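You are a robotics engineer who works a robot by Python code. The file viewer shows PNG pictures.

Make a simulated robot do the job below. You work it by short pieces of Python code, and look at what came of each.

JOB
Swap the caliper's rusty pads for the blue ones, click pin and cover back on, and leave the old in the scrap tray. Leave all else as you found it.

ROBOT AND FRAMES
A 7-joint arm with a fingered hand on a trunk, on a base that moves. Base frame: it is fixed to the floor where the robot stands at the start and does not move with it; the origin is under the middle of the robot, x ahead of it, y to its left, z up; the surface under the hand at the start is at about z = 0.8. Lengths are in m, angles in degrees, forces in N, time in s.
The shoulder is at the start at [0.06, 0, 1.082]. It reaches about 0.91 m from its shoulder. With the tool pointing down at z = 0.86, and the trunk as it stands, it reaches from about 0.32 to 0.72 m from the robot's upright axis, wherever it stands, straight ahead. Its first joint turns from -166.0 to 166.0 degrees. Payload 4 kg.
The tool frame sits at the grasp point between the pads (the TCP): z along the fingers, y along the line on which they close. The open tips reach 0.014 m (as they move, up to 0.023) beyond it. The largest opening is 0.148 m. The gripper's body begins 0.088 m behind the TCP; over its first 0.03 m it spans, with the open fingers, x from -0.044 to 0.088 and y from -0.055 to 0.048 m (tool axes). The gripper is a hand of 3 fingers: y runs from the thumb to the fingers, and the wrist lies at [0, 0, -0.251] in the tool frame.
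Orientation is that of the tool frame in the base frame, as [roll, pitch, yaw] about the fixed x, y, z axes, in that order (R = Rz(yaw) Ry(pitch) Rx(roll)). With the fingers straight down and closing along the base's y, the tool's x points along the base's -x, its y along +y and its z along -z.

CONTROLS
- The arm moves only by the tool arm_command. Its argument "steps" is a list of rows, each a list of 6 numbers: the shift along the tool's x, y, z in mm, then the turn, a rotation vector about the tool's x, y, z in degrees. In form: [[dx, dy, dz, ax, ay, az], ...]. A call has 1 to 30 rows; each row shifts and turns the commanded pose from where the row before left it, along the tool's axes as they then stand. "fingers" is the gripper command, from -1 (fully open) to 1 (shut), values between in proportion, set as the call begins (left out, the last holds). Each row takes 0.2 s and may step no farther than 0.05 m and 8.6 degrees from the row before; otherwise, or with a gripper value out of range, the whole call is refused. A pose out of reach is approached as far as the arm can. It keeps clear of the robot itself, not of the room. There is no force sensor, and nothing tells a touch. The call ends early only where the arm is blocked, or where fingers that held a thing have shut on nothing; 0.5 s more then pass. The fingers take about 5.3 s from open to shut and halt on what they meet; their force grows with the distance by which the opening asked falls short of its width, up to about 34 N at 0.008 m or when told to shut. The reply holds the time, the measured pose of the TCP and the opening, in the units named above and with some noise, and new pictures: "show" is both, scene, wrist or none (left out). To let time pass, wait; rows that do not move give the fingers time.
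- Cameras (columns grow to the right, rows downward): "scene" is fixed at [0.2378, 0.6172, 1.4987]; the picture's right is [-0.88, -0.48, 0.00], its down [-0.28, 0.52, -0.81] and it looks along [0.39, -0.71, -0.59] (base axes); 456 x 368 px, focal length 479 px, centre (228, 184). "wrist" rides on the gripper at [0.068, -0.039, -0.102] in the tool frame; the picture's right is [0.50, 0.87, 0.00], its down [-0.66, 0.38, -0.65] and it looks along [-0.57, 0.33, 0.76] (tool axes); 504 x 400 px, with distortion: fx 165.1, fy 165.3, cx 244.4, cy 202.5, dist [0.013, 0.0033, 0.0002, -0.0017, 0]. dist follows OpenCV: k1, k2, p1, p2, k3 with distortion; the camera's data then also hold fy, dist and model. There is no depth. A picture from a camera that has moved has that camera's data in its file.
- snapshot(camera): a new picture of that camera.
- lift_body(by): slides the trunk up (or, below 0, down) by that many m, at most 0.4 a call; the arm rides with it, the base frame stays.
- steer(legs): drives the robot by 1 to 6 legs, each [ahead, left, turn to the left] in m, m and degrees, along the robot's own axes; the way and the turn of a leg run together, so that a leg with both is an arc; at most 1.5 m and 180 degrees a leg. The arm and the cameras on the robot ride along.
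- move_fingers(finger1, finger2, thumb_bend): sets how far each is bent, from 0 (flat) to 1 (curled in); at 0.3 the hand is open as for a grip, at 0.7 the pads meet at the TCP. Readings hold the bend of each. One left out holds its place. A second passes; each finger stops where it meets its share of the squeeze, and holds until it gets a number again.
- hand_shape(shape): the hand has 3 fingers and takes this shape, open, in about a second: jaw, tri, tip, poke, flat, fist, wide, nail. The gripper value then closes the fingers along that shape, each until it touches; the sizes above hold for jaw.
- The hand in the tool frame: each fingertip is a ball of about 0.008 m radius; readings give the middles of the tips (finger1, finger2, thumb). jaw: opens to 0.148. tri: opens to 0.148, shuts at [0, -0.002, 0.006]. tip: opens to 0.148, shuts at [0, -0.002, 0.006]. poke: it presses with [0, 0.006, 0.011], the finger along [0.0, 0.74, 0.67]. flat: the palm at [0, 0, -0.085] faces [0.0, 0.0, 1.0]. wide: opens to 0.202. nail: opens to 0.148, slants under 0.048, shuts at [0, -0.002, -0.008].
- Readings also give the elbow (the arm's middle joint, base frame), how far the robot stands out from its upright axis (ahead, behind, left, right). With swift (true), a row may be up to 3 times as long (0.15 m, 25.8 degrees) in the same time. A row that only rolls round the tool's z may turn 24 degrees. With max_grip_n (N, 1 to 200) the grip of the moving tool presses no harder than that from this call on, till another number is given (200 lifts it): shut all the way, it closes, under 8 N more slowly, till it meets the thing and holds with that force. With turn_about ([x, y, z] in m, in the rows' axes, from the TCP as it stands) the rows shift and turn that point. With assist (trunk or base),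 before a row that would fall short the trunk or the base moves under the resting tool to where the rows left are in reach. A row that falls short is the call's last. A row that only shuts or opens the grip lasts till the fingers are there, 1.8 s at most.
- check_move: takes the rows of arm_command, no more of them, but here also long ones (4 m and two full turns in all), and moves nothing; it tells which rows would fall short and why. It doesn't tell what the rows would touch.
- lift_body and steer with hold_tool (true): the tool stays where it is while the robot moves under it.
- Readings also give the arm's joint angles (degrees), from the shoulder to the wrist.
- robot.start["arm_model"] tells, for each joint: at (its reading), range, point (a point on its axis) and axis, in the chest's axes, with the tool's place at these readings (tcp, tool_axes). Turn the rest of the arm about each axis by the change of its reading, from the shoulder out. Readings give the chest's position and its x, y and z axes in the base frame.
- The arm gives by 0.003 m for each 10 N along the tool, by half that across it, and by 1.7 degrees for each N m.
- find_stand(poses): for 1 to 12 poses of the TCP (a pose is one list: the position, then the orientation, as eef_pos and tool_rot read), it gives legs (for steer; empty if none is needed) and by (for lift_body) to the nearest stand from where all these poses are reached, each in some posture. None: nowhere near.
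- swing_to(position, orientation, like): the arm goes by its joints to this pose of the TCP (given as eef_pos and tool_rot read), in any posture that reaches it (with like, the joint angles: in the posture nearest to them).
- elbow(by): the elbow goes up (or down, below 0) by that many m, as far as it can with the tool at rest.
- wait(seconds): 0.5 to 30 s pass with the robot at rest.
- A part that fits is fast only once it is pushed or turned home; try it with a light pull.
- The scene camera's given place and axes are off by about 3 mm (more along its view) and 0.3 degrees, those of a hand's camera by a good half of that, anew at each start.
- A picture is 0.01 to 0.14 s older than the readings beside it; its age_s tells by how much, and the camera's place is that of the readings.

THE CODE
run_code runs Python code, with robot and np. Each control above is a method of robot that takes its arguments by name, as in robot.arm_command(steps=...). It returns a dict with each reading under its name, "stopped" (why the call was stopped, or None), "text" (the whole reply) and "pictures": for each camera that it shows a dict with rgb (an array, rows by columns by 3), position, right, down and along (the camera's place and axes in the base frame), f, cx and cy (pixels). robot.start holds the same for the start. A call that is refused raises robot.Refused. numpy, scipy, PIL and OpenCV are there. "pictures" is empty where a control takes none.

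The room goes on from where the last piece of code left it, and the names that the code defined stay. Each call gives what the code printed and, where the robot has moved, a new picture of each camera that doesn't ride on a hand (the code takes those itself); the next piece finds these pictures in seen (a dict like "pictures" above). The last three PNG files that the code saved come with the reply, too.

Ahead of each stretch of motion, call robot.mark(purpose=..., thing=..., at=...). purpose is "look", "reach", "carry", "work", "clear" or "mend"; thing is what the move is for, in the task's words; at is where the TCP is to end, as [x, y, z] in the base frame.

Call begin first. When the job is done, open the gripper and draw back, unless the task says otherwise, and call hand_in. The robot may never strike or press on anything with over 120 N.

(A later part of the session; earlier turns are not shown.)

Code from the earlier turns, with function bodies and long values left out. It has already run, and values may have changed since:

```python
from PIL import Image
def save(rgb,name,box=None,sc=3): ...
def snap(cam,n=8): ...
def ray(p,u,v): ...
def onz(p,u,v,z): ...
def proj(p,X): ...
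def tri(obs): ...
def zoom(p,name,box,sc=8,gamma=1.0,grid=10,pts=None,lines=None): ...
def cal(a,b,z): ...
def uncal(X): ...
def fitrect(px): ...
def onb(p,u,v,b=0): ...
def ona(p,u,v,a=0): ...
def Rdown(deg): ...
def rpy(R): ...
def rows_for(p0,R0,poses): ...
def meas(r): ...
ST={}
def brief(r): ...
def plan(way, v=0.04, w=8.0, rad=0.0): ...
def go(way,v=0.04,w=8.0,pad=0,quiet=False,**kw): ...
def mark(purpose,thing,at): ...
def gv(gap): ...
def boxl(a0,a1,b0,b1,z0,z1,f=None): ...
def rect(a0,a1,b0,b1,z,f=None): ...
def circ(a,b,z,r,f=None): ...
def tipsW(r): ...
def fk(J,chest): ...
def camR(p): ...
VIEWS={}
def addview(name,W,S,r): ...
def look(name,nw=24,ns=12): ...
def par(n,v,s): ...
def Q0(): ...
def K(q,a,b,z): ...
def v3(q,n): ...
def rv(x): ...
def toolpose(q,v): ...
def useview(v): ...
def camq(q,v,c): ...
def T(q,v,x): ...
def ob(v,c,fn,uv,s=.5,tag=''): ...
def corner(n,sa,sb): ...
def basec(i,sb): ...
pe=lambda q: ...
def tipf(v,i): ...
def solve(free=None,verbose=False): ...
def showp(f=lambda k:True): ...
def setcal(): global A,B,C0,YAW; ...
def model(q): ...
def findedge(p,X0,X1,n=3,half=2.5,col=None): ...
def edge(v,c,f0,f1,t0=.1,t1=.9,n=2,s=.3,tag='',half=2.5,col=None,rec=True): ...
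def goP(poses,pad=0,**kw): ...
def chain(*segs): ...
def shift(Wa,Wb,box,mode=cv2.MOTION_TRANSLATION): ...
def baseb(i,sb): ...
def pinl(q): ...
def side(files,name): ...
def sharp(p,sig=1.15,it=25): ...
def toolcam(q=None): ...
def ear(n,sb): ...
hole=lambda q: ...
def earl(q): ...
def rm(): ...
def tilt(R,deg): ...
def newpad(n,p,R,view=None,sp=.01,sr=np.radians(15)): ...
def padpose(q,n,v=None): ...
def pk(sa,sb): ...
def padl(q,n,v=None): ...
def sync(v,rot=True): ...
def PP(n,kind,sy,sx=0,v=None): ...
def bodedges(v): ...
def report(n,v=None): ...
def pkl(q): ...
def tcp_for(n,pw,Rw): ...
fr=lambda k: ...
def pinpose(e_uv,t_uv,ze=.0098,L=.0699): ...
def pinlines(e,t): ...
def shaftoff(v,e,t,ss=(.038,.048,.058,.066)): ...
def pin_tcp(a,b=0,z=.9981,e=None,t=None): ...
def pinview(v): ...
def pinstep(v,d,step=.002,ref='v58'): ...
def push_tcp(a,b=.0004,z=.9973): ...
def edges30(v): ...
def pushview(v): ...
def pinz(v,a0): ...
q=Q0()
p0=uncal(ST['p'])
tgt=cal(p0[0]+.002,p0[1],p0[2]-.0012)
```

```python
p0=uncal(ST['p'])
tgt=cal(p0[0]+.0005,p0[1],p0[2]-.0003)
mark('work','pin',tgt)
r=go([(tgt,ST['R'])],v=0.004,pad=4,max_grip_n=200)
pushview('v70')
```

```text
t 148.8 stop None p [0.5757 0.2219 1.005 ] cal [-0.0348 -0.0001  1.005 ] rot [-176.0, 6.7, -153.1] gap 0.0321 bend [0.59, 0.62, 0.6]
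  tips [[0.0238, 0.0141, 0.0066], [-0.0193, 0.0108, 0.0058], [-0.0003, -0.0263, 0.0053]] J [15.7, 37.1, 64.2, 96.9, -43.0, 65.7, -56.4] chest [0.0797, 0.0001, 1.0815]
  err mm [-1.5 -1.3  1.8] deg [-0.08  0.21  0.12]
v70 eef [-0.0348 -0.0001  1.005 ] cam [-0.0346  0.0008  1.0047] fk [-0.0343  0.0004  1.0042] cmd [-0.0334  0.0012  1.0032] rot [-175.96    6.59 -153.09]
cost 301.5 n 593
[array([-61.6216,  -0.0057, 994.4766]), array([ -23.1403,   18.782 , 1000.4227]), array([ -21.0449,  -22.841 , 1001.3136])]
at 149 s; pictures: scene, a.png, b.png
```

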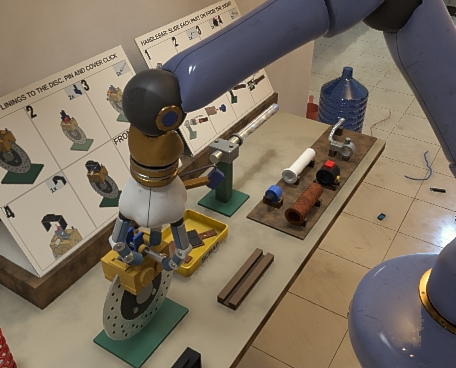

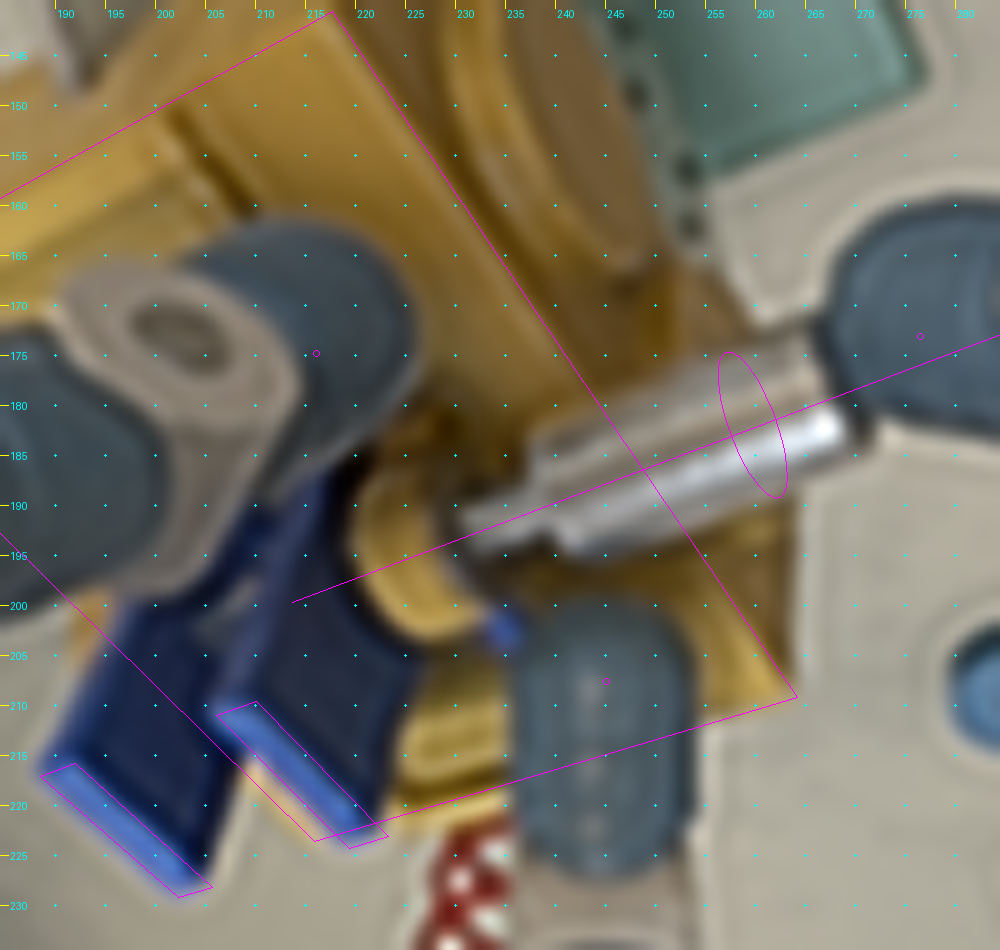

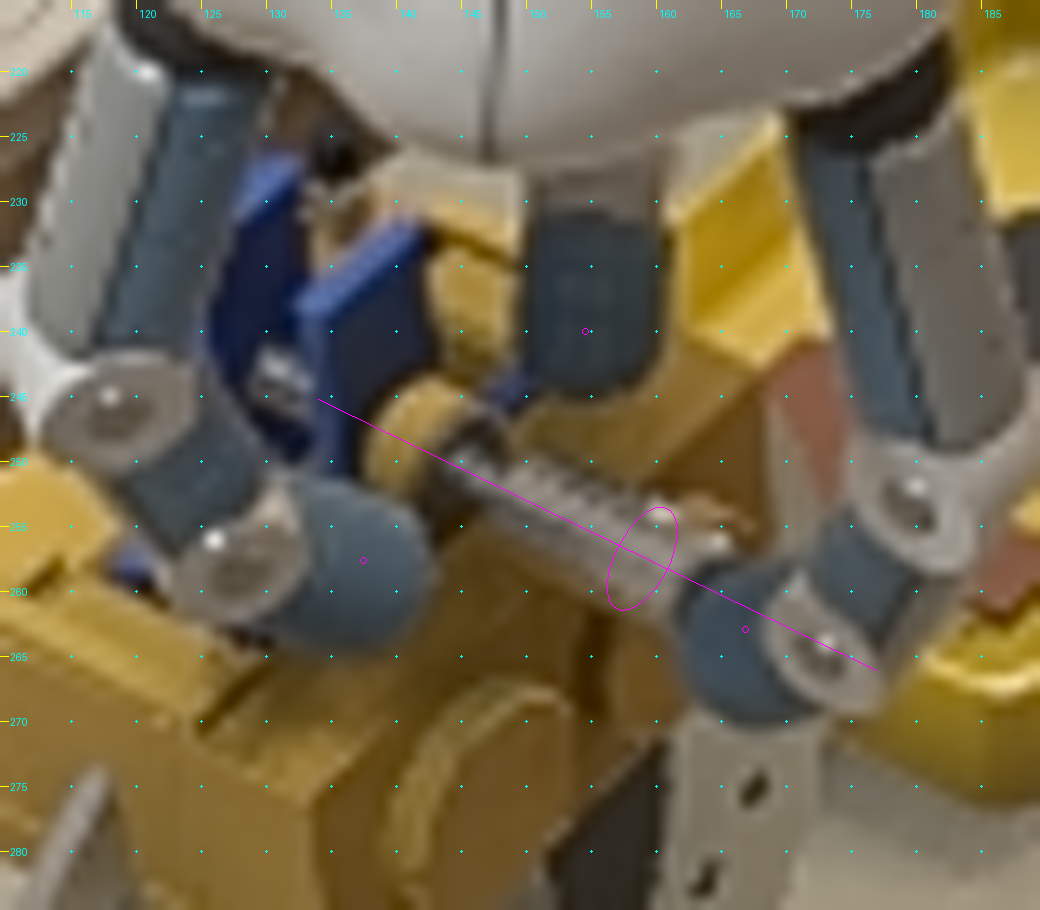

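```python
p0=uncal(ST['p'])
tgt=cal(p0[0]+.004,p0[1],p0[2]-.0003)
mark('work','pin',tgt)
r=go([(tgt,ST['R'])],v=0.006,pad=1)
pushview('v71')
```

```text
t 149.5 stop None p [0.5791 0.2224 1.0039] cal [-0.0315  0.0006  1.0039] rot [-176.1, 6.5, -153.1] gap 0.0352 bend [0.57, 0.62, 0.6]
  tips [[0.0269, 0.0163, 0.0074], [-0.0193, 0.0108, 0.0058], [-0.0003, -0.0263, 0.0053]] J [15.3, 37.7, 63.8, 96.0, -43.1, 66.0, -56.8] chest [0.0794, 0.0001, 1.0815]
  err mm [-2.1 -0.5  1. ] deg [-0.08  0.43  0.13]
v71 eef [-0.0315  0.0006  1.0039] cam [-0.0308  0.0004  1.0044] fk [-0.0304  0.0009  1.0034] cmd [-0.0294  0.0012  1.0029] rot [-176.09    6.48 -153.16]
cost 305.3 n 600
[array([-61.6156,   0.5246, 992.5486]), array([-19.4532,  18.9224, 999.6971]), array([ -17.3943,  -22.7033, 1000.5457])]
at 150 s; pictures: scene, a.png, b.png
```

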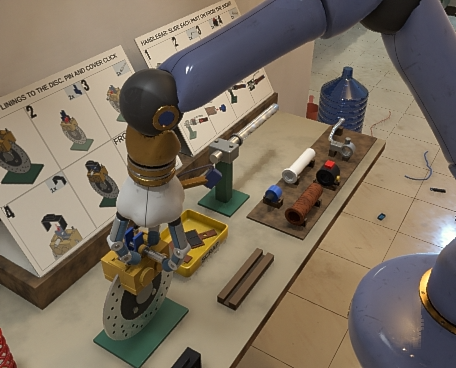

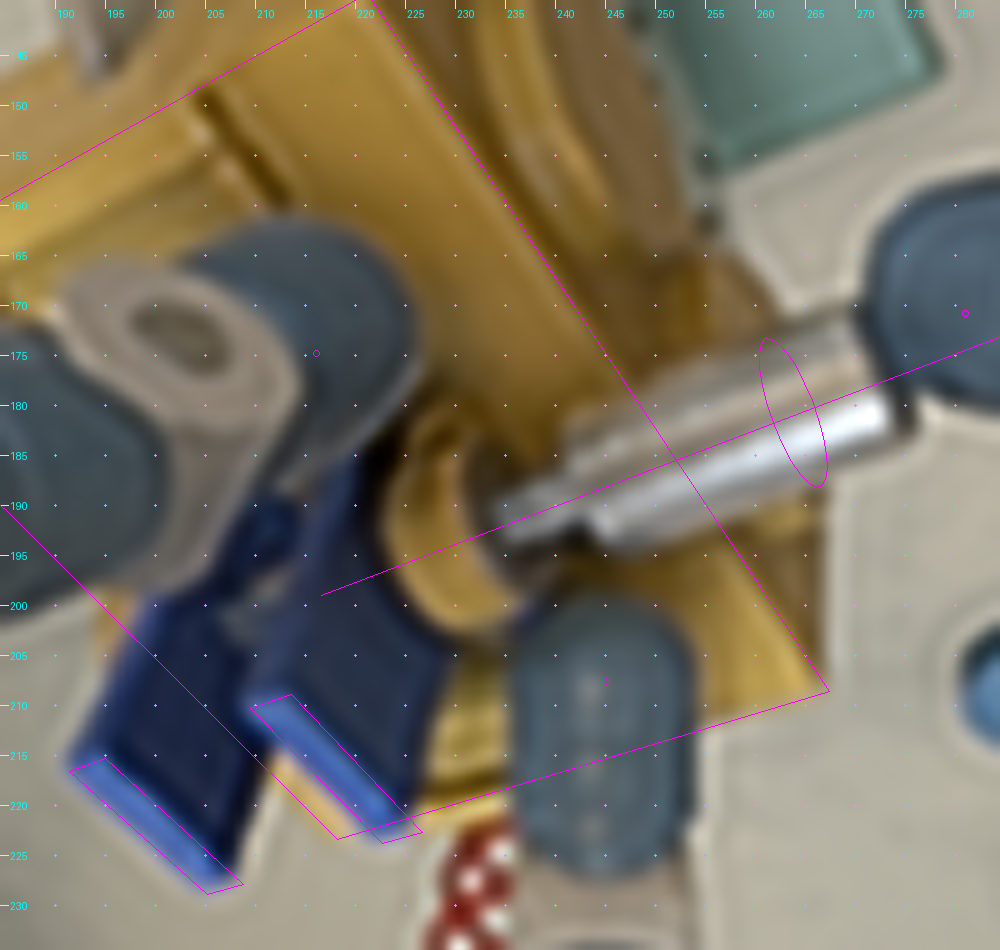

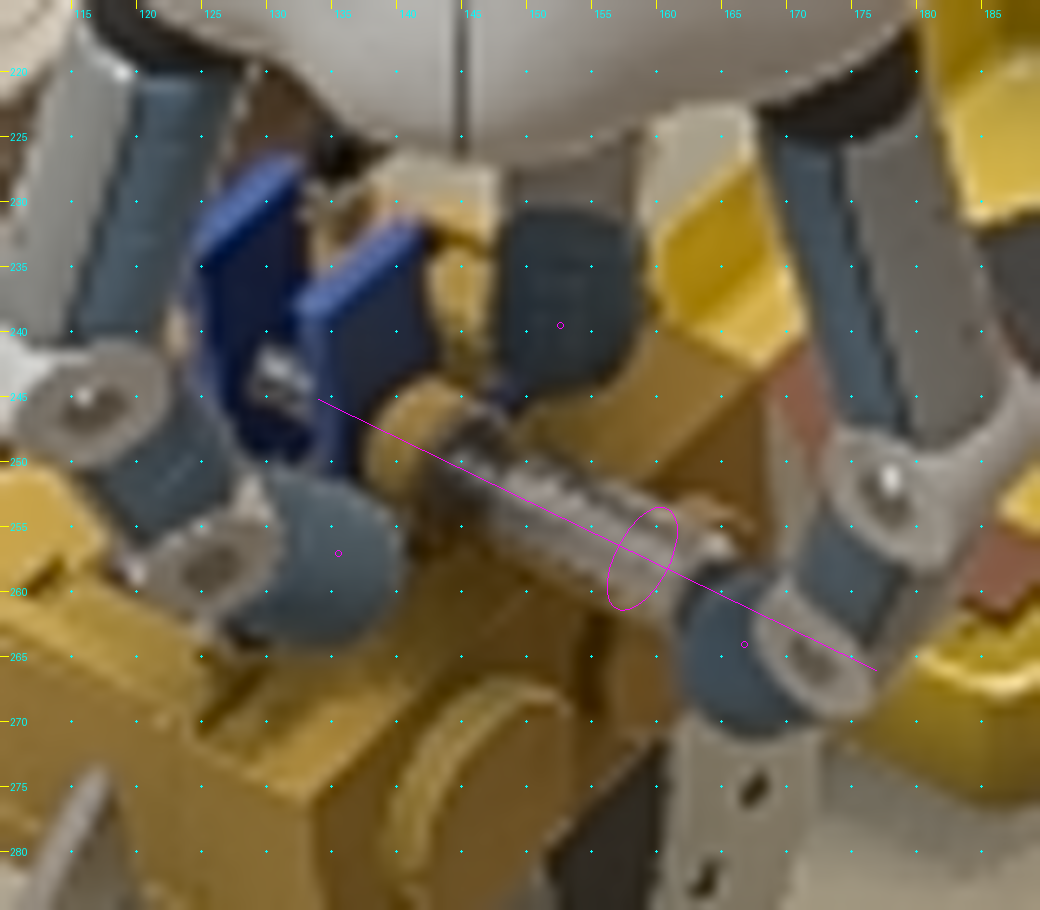

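```python
p0=uncal(ST['p'])
tgt=cal(p0[0],p0[1],p0[2]+.002)
mark('work','pin',tgt)
r=go([(tgt,ST['R'])],v=0.004,pad=1)
pushview('v72')
```

```text
t 150.1 stop None p [0.5791 0.2231 1.005 ] cal [-0.0315  0.0013  1.005 ] rot [-176.0, 6.6, -153.1] gap 0.0359 bend [0.56, 0.62, 0.6]
  tips [[0.0274, 0.0164, 0.0083], [-0.0193, 0.0108, 0.0058], [-0.0003, -0.0263, 0.0053]] J [15.3, 37.6, 63.9, 95.9, -43.1, 66.1, -56.8] chest [0.0796, 0.0001, 1.0815]
  err mm [-2.1  0.2  0.1] deg [-0.13  0.3   0.12]
v72 eef [-0.0315  0.0013  1.005 ] cam [-0.0314  0.0007  1.0043] fk [-0.0302  0.0013  1.0048] cmd [-0.0294  0.0012  1.0049] rot [-176.01    6.52 -153.12]
cost 311.8 n 607
[array([-61.8019,   0.6609, 992.2459]), array([ -19.2992,   19.2535, 1000.3904]), array([ -17.2203,  -22.3703, 1001.2801])]
at 150 s; pictures: scene, a.png, b.png
```

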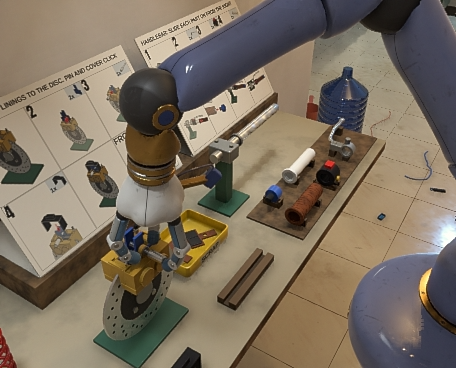

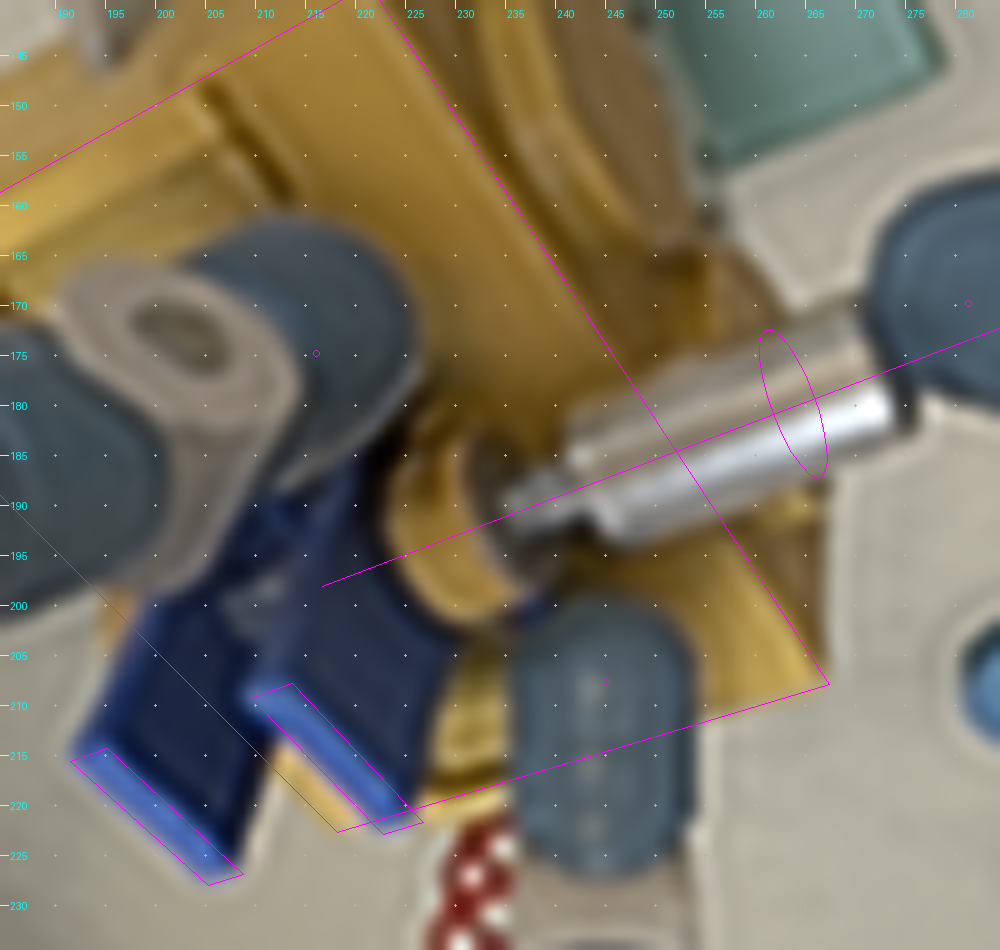

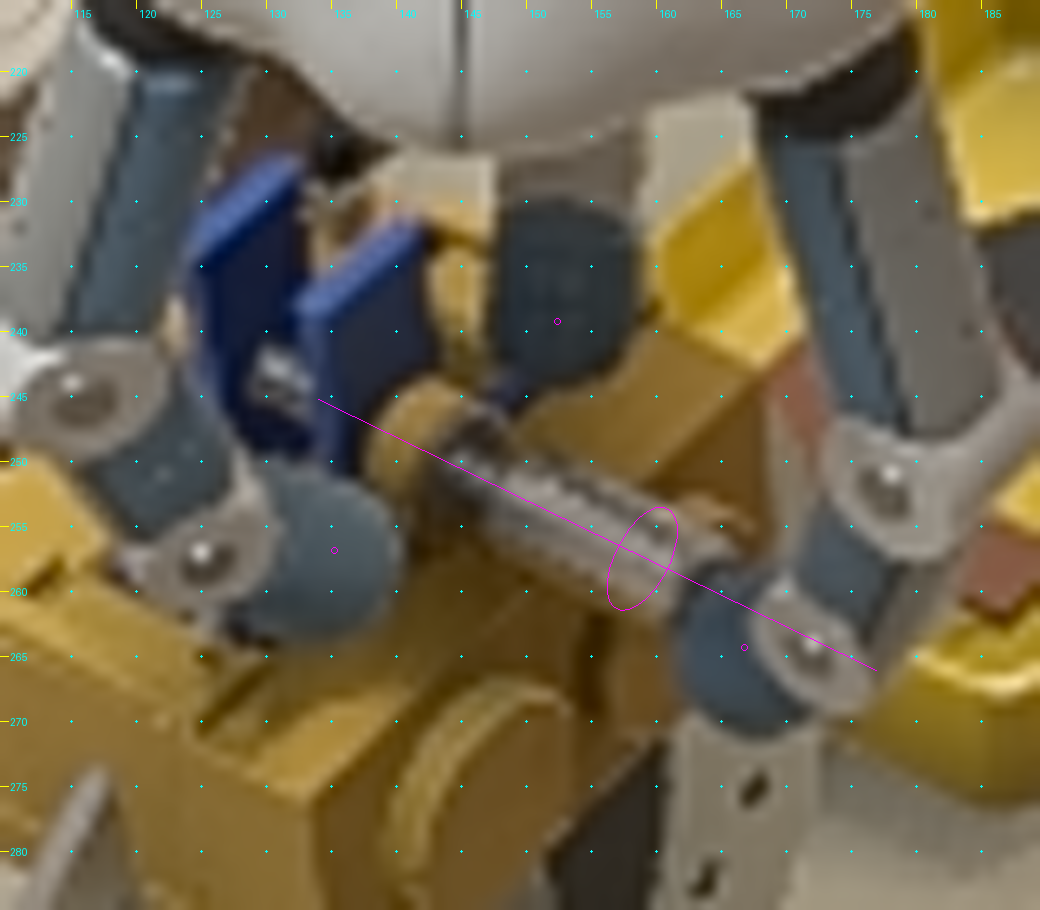

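```python
mark('work','pin',ST['p'])
r=robot.move_fingers(finger1=0.62); brief(r)
pushview('v73')
```

```text
t 151.0 stop None p [0.579  0.2232 1.0046] cal [-0.0316  0.0014  1.0046] rot [-176.0, 6.6, -153.1] gap 0.0332 bend [0.58, 0.62, 0.6]
  tips [[0.0251, 0.0151, 0.0081], [-0.0193, 0.0108, 0.0058], [-0.0003, -0.0263, 0.0053]] J [15.3, 37.6, 63.8, 96.0, -43.1, 66.0, -56.8] chest [0.0796, 0.0002, 1.0815]
  err mm [-2.2  0.3 -0.3] deg [-0.13  0.3   0.12]
v73 eef [-0.0316  0.0014  1.0046] cam [-0.0316  0.0008  1.0039] fk [-0.0303  0.0009  1.004 ] cmd [-0.0294  0.0012  1.0049] rot [-175.98    6.54 -153.12]
cost 316.4 n 614
[array([-59.2355,   0.8044, 992.4062]), array([ -19.3326,   19.373 , 1000.029 ]), array([ -17.2499,  -22.2504, 1000.9295])]
at 151 s; pictures: scene, a.png, b.png
```

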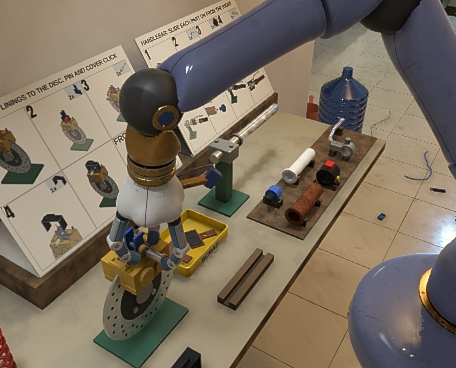

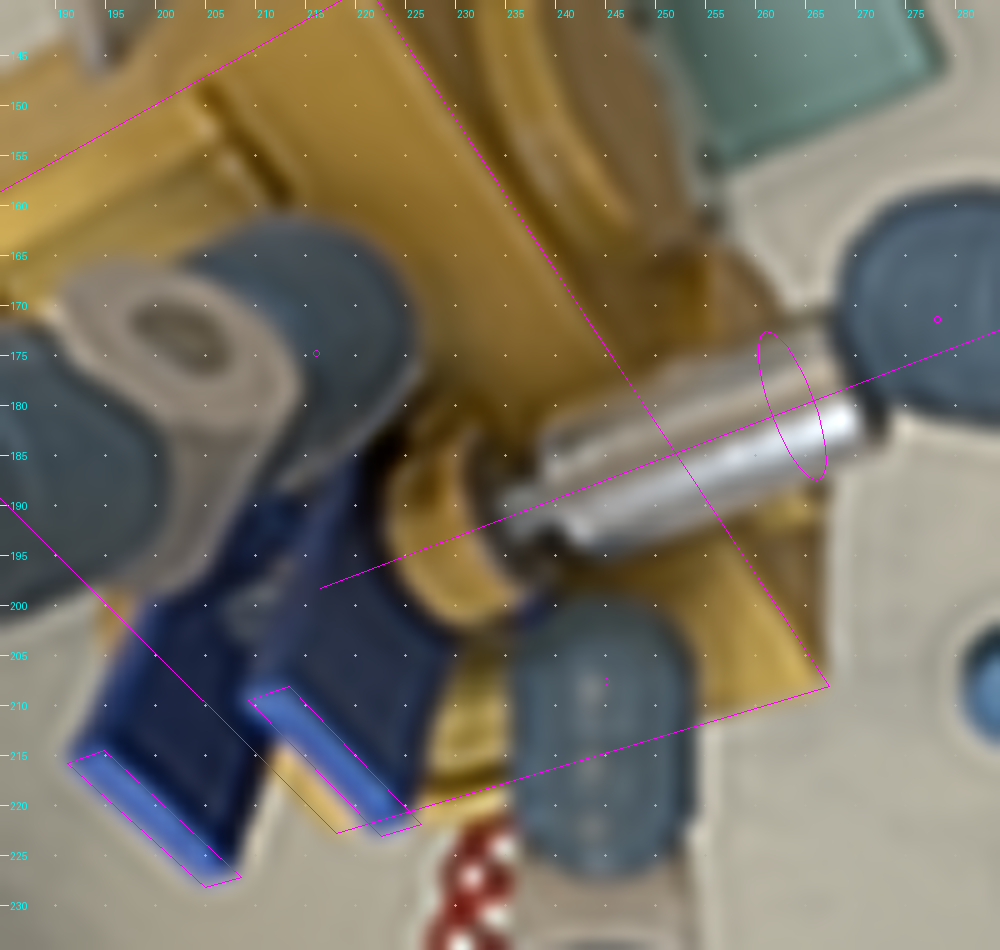

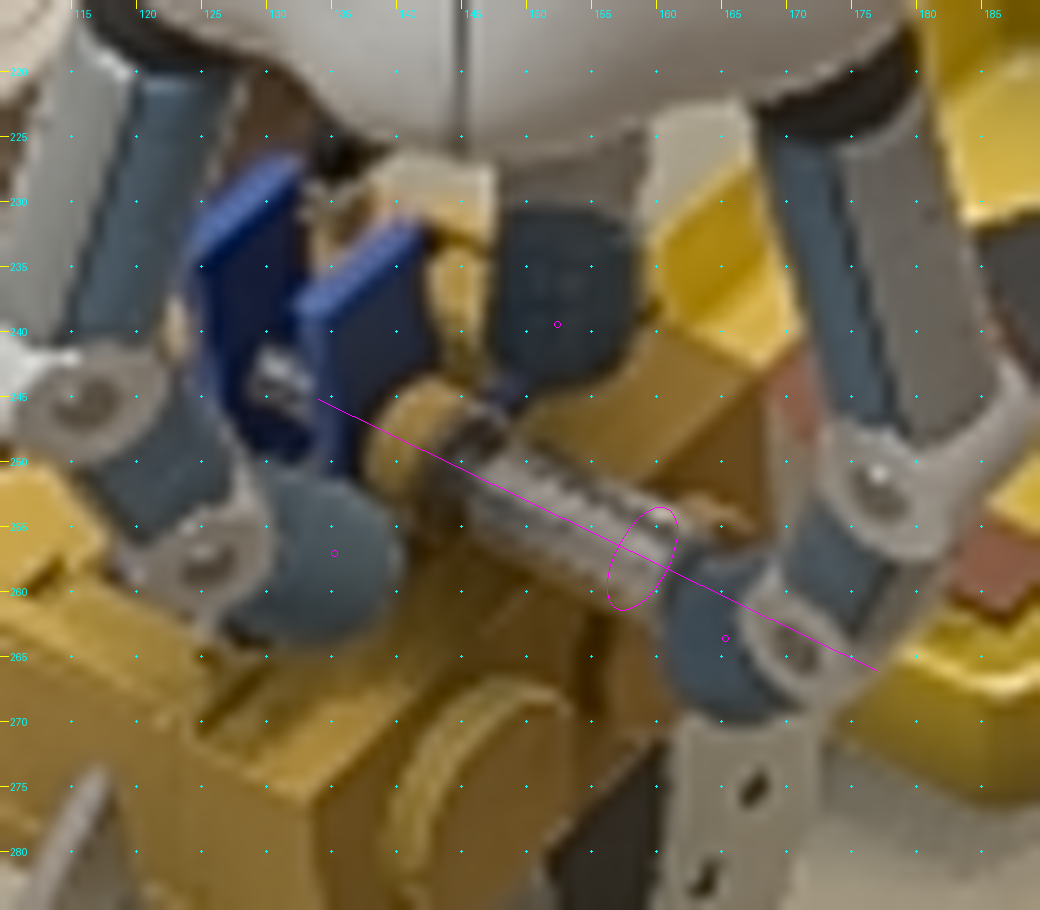

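```python
mark('work','pin',ST['p'])
r=robot.move_fingers(finger1=0.68); brief(r)
pushview('v74')
```

```text
t 151.9 stop None p [0.5789 0.2234 1.0051] cal [-0.0317  0.0015  1.0051] rot [-176.2, 6.5, -153.1] gap 0.0325 bend [0.58, 0.62, 0.6]
  tips [[0.0243, 0.0136, 0.0101], [-0.0193, 0.0108, 0.0058], [-0.0003, -0.0263, 0.0053]] J [15.3, 37.6, 63.9, 95.9, -43.0, 66.2, -56.9] chest [0.0793, 0.0001, 1.0815]
  err mm [-2.3  0.5  0.2] deg [0.   0.48 0.14]
v74 eef [-0.0317  0.0015  1.0051] cam [-0.0314  0.0005  1.0065] fk [-0.0308  0.0011  1.0047] cmd [-0.0294  0.0012  1.0049] rot [-176.09    6.43 -153.17]
cost 315.2 n 621
[array([-58.0242,   0.2519, 992.0739]), array([ -19.779 ,   19.6864, 1001.3957]), array([ -17.7279,  -21.9391, 1002.2708])]
at 152 s; pictures: scene, a.png, b.png
```

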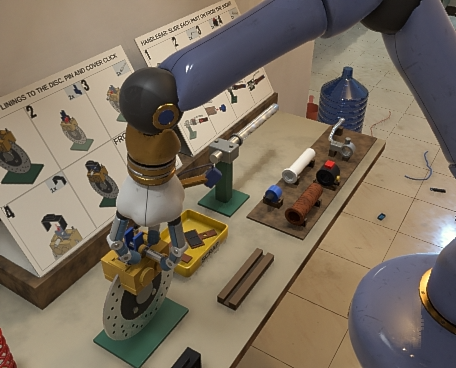

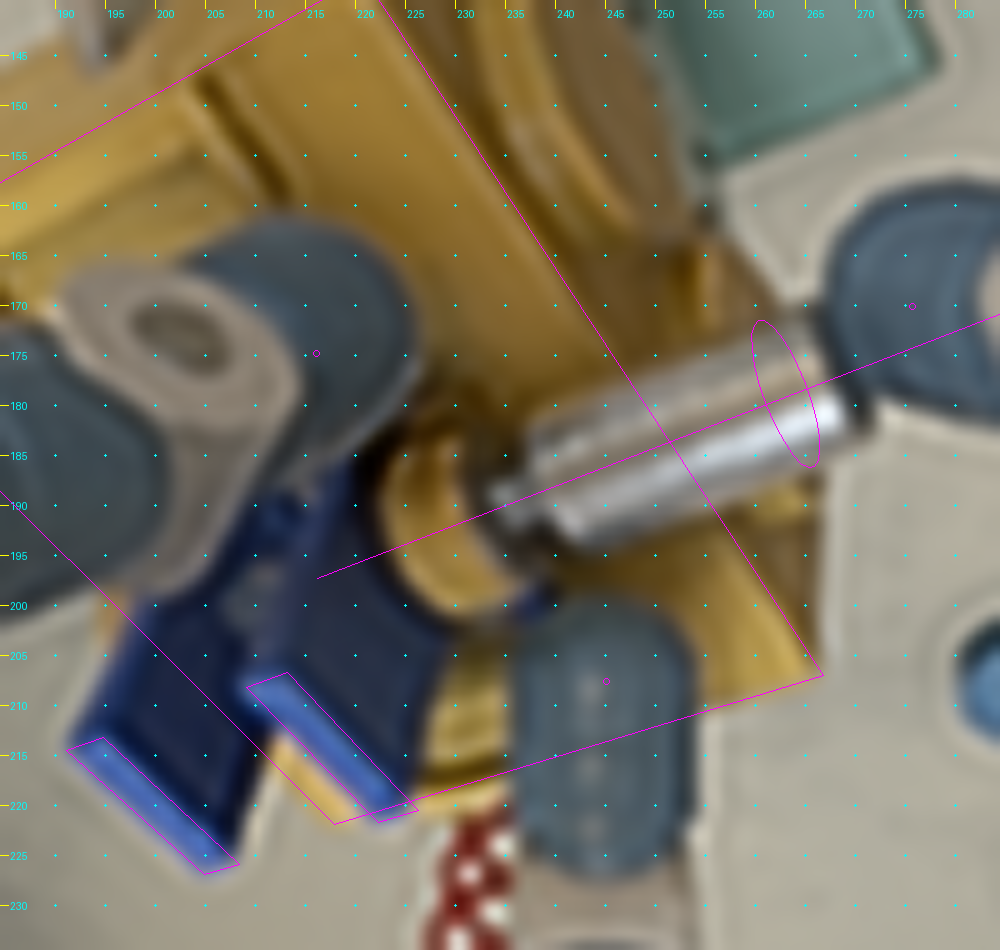

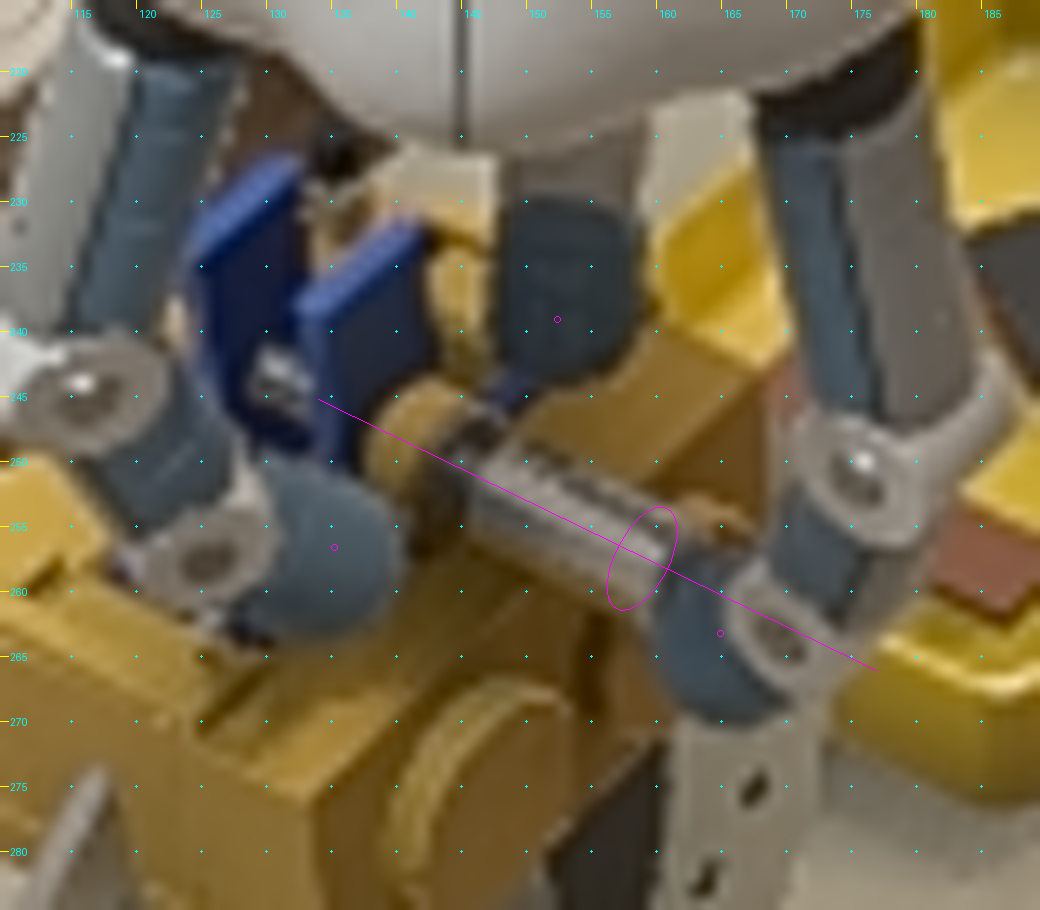

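```python
p0=uncal(ST['p'])
tgt=cal(p0[0]+.004,p0[1],p0[2]-.001)
mark('work','pin',tgt)
r=go([(tgt,ST['R'])],v=0.007,pad=1)
pushview('v75')
```

```text
t 152.5 stop None p [0.5851 0.2221 1.0026] cal [-0.0254  0.0006  1.0026] rot [-176.0, 6.4, -153.2] gap 0.033 bend [0.58, 0.62, 0.6]
  tips [[0.0238, 0.0158, 0.0109], [-0.0193, 0.0108, 0.0058], [-0.0003, -0.0263, 0.0053]] J [14.9, 38.2, 63.3, 95.2, -43.5, 66.2, -57.1] chest [0.0795, -0.0004, 1.0812]
  err mm [-0.1 -0.6 -1.3] deg [-0.22  0.48  0.01]
v75 eef [-0.0254  0.0006  1.0026] cam [-0.0252  0.002   1.0022] fk [-0.0255  0.0004  1.0024] cmd [-0.0254  0.0012  1.0039] rot [-176.      6.53 -153.18]
no edge v75 W bod b0
cost 319.1 n 627
[array([-52.7451,   2.803 , 987.8389]), array([-13.9556,  20.0816, 998.1076]), array([-11.9188, -21.5438, 999.0207])]
at 153 s; pictures: scene, a.png, b.png
```

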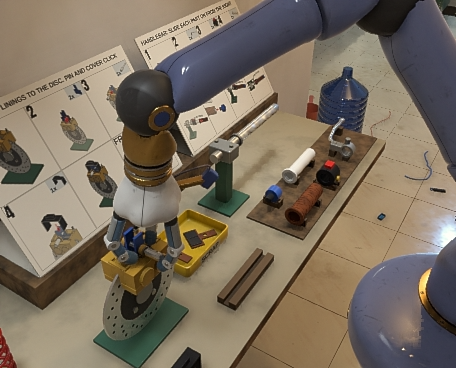

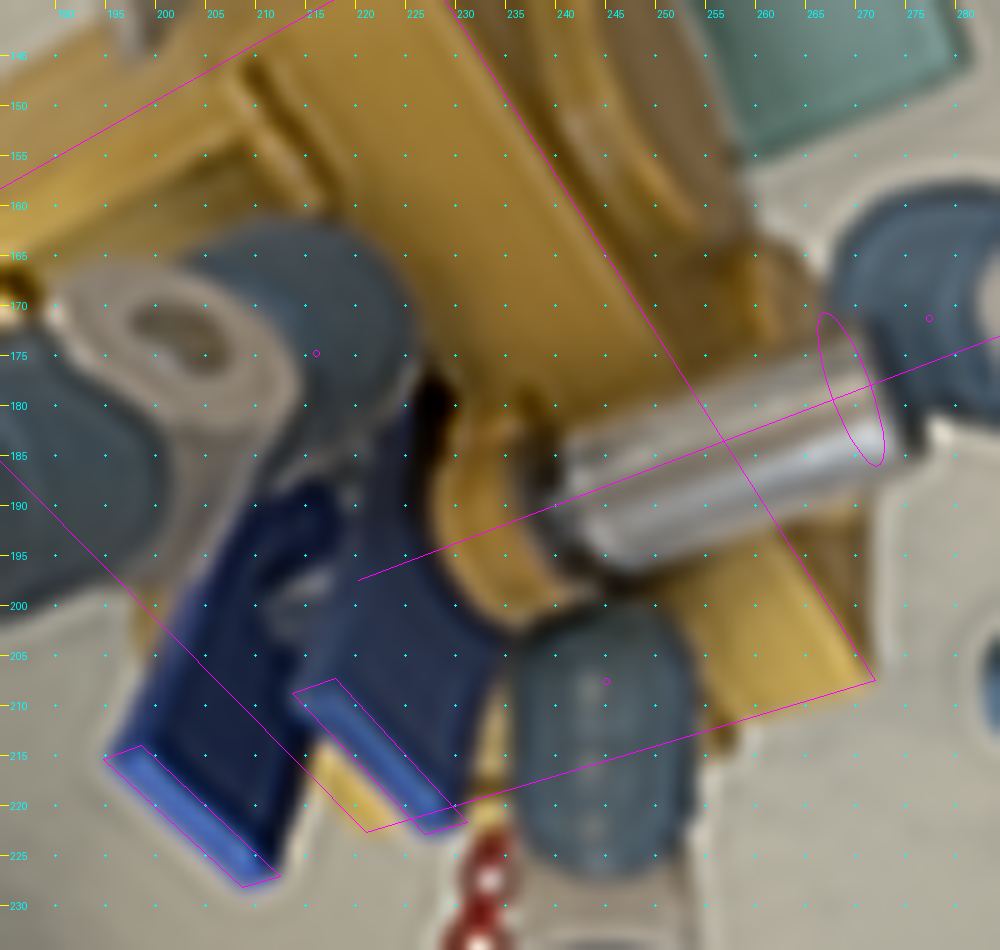

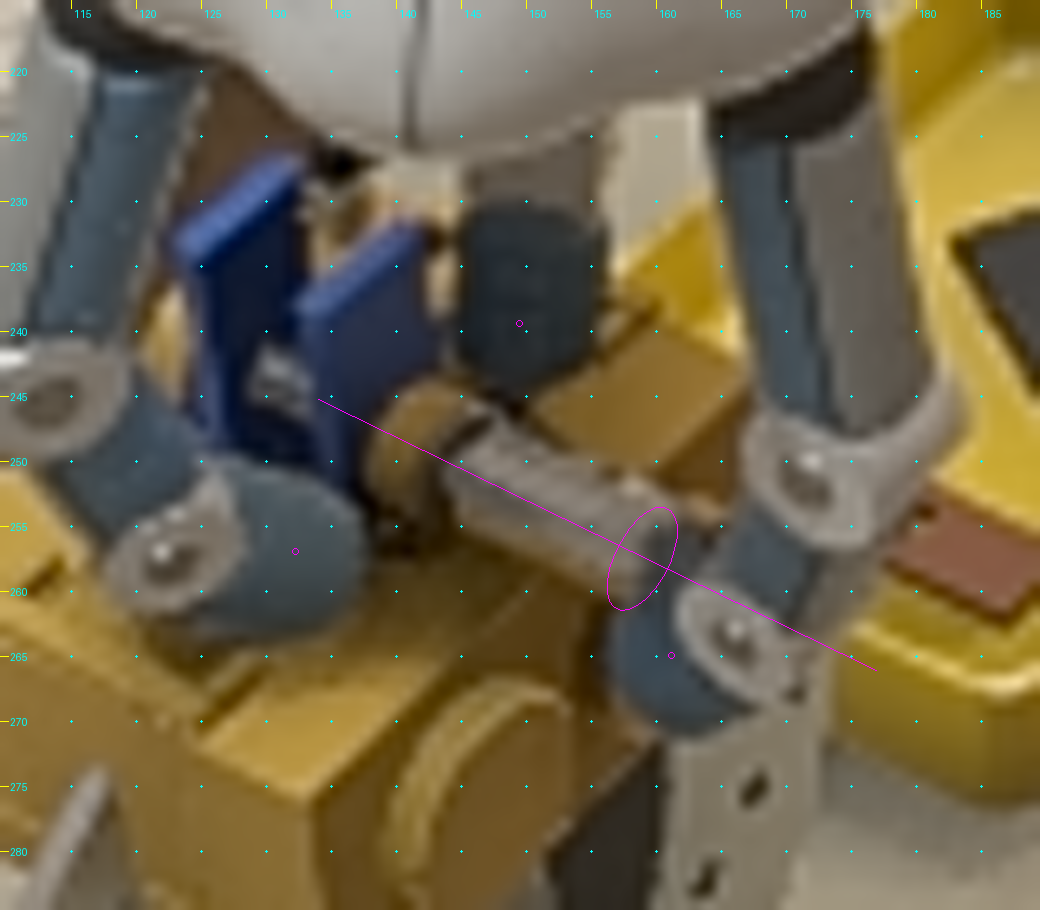

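```python
print(list(VIEWS.keys()))
q=Q0()
print({k:round(float(v),4) for k,v in q.items() if k.startswith('pin')})
L=circ(-.0474,0,.9982,.0062)+circ(-.0474+.026,0,.9982,.0062)
zoom(camq(q,'v75','S'),'a.png',(125,230,180,275),18,.8,grid=5)
zoom(camq(q,'v9','S'),'b.png',(125,230,180,275),18,.8,grid=5)
zoom(sharp(camq(q,'v75','W')),'c.png',(215,160,290,215),13,.9,grid=5,lines=L)
```

```text
['v0', 'v2', 'v3', 'v4', 'v5', 'v6', 'v7', 'v8', 'v9', 'v10', 'v11', 'v12', 'v13', 'v14', 'v15', 'v16', 'v17', 'v18', 'v19', 'v20', 'v21', 'v22', 'v23', 'v24', 'v25', 'v26', 'v27', 'v28', 'v29', 'v30', 'v31', 'v32', 'v33', 'v34', 'v35', 'v36', 'v37', 'v38', 'v39', 'v40', 'v41', 'v42', 'v43', 'v44', 'v45', 'v46', 'v47', 'v48', 'v49', 'v50', 'v51', 'v52', 'v53', 'v54', 'v55', 'v56', 'v57', 'v58', 'v59', 'v60', 'v61', 'v62', 'v63', 'v64', 'v65', 'v66', 'v67', 'v68', 'v69', 'v70', 'v71', 'v72', 'v73', 'v74', 'v75']
{'pin_a0': -0.0473, 'pin_z': 0.9976}
at 153 s; pictures: a.png, b.png, c.png
```

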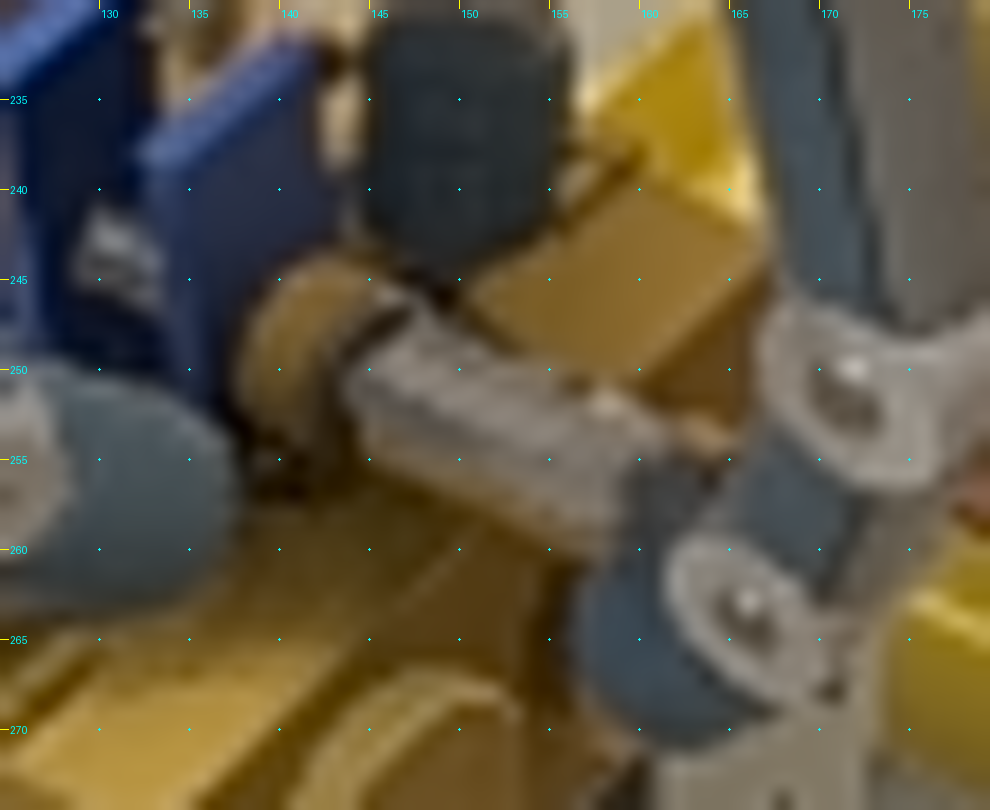

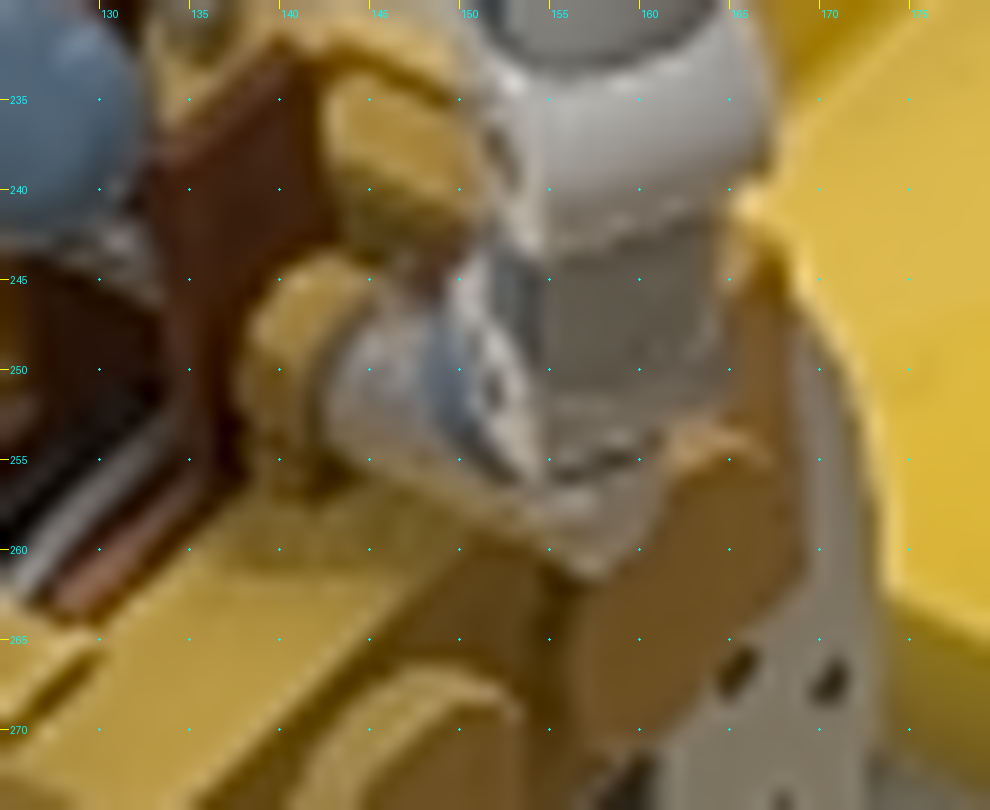

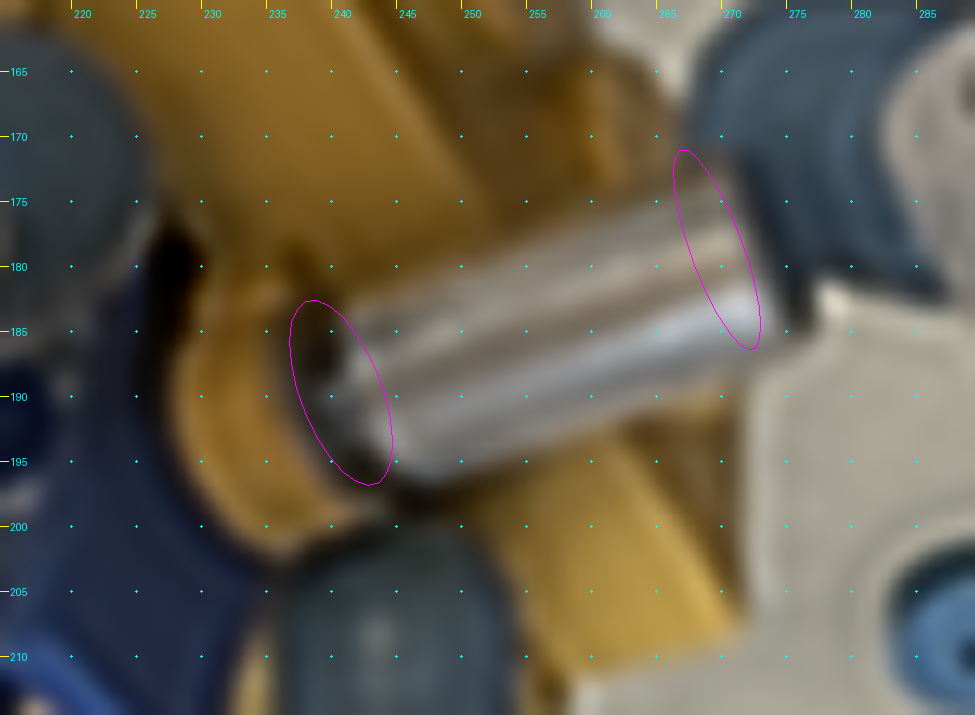

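```python
p0=uncal(ST['p'])
tgt=cal(p0[0]-.001,p0[1]-.0005,p0[2]+.0075)
mark('mend','pin',tgt)
r=robot.move_fingers(finger1=0.55); brief(r)
r=go([(tgt,ST['R'])],v=0.015,pad=1)
pushview('v76')
```

```text
t 153.8 stop None p [0.5872 0.2223 1.0033] cal [-0.0234  0.0009  1.0033] rot [-175.9, 6.8, -153.2] gap 0.0386 bend [0.55, 0.62, 0.6]
  tips [[0.0312, 0.0183, 0.0076], [-0.0193, 0.0108, 0.0058], [-0.0003, -0.0263, 0.0053]] J [14.8, 38.2, 63.3, 95.1, -43.7, 66.1, -57.0] chest [0.0795, -0.0006, 1.0814]
  err mm [ 2.  -0.4 -0.6] deg [-0.13  0.07  0.  ]
t 154.7 stop None p [0.5837 0.2227 1.0108] cal [-0.0269  0.0011  1.0108] rot [-175.9, 6.7, -153.2] gap 0.0386 bend [0.55, 0.62, 0.6]
  tips [[0.0294, 0.018, 0.0069], [-0.0193, 0.0108, 0.0058], [-0.0003, -0.0263, 0.0053]] J [15.1, 37.5, 63.8, 94.6, -42.8, 67.0, -57.5] chest [0.0795, -0.0006, 1.0814]
  err mm [-0.5  0.5 -0.6] deg [-0.17  0.16  0.  ]
v76 eef [-0.0269  0.0011  1.0108] cam [-0.0261  0.0018  1.0109] fk [-0.0259  0.0011  1.0111] cmd [-0.0264  0.0007  1.0114] rot [-175.88    6.8  -153.16]
cost 323.2 n 634
[array([-59.2879,   1.7048, 999.5205]), array([ -14.1136,   19.8765, 1006.8559]), array([ -12.0725,  -21.7491, 1007.752 ])]
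at 155 s; pictures: scene, a.png, b.png
```

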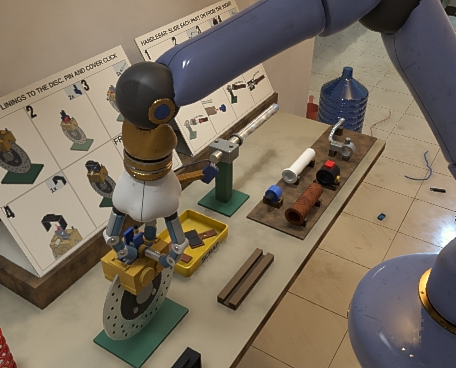

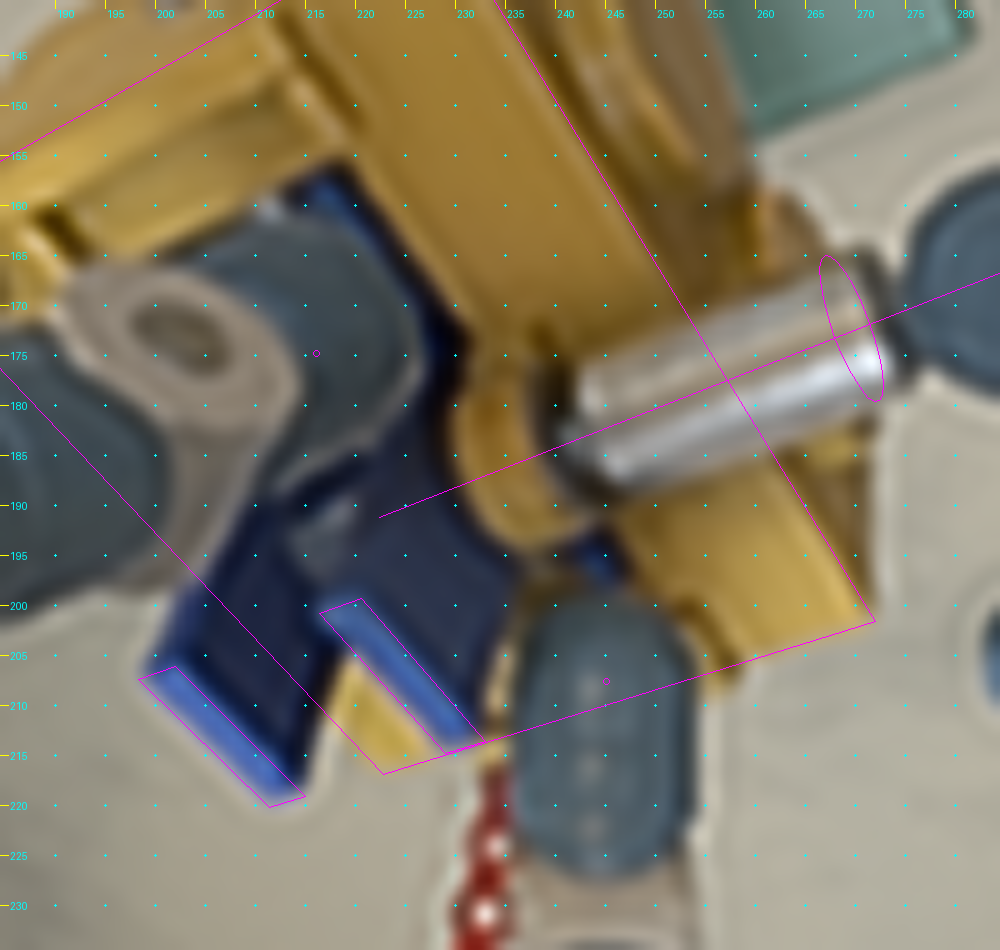

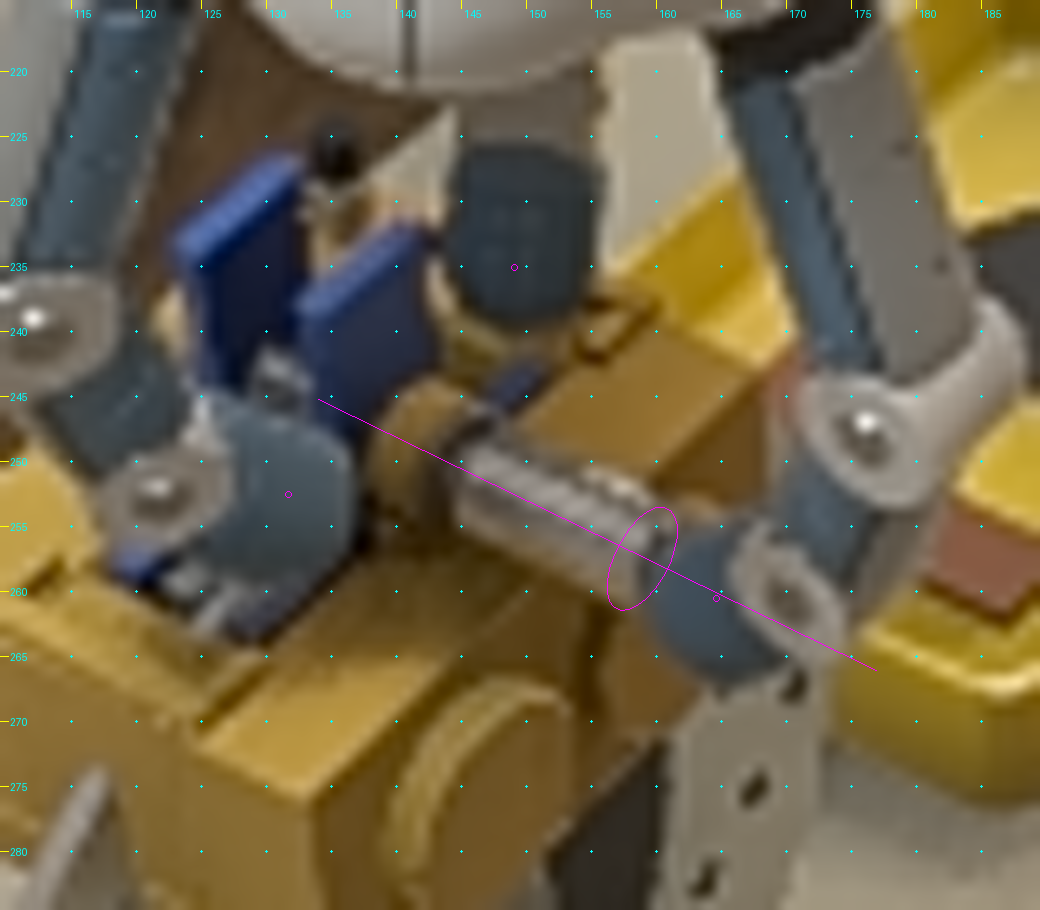

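```python
mark('work','pin',ST['p'])
r=robot.move_fingers(finger1=0.66); brief(r)
pushview('v77')
```

```text
t 155.7 stop None p [0.5809 0.2229 1.0133] cal [-0.0297  0.0012  1.0133] rot [-176.0, 6.4, -153.0] gap 0.0331 bend [0.57, 0.62, 0.6]
  tips [[0.0251, 0.0138, 0.0106], [-0.0193, 0.0108, 0.0058], [-0.0003, -0.0263, 0.0053]] J [15.1, 37.4, 64.1, 94.6, -42.4, 67.3, -57.6] chest [0.0779, 0.0007, 1.0811]
  err mm [-3.3  0.7  1.9] deg [-0.22  0.47  0.21]
v77 eef [-0.0297  0.0012  1.0133] cam [-0.0293  0.0023  1.0126] fk [-0.0288  0.0027  1.0125] cmd [-0.0264  0.0007  1.0114] rot [-176.08    6.44 -153.08]
no edge v77 W bod b0
cost 320.6 n 640
[array([-56.6303,   0.9144, 998.7498]), array([ -17.7   ,   20.6447, 1008.6769]), array([ -15.5816,  -20.9772, 1009.5677])]
at 156 s; pictures: scene, a.png, b.png
```

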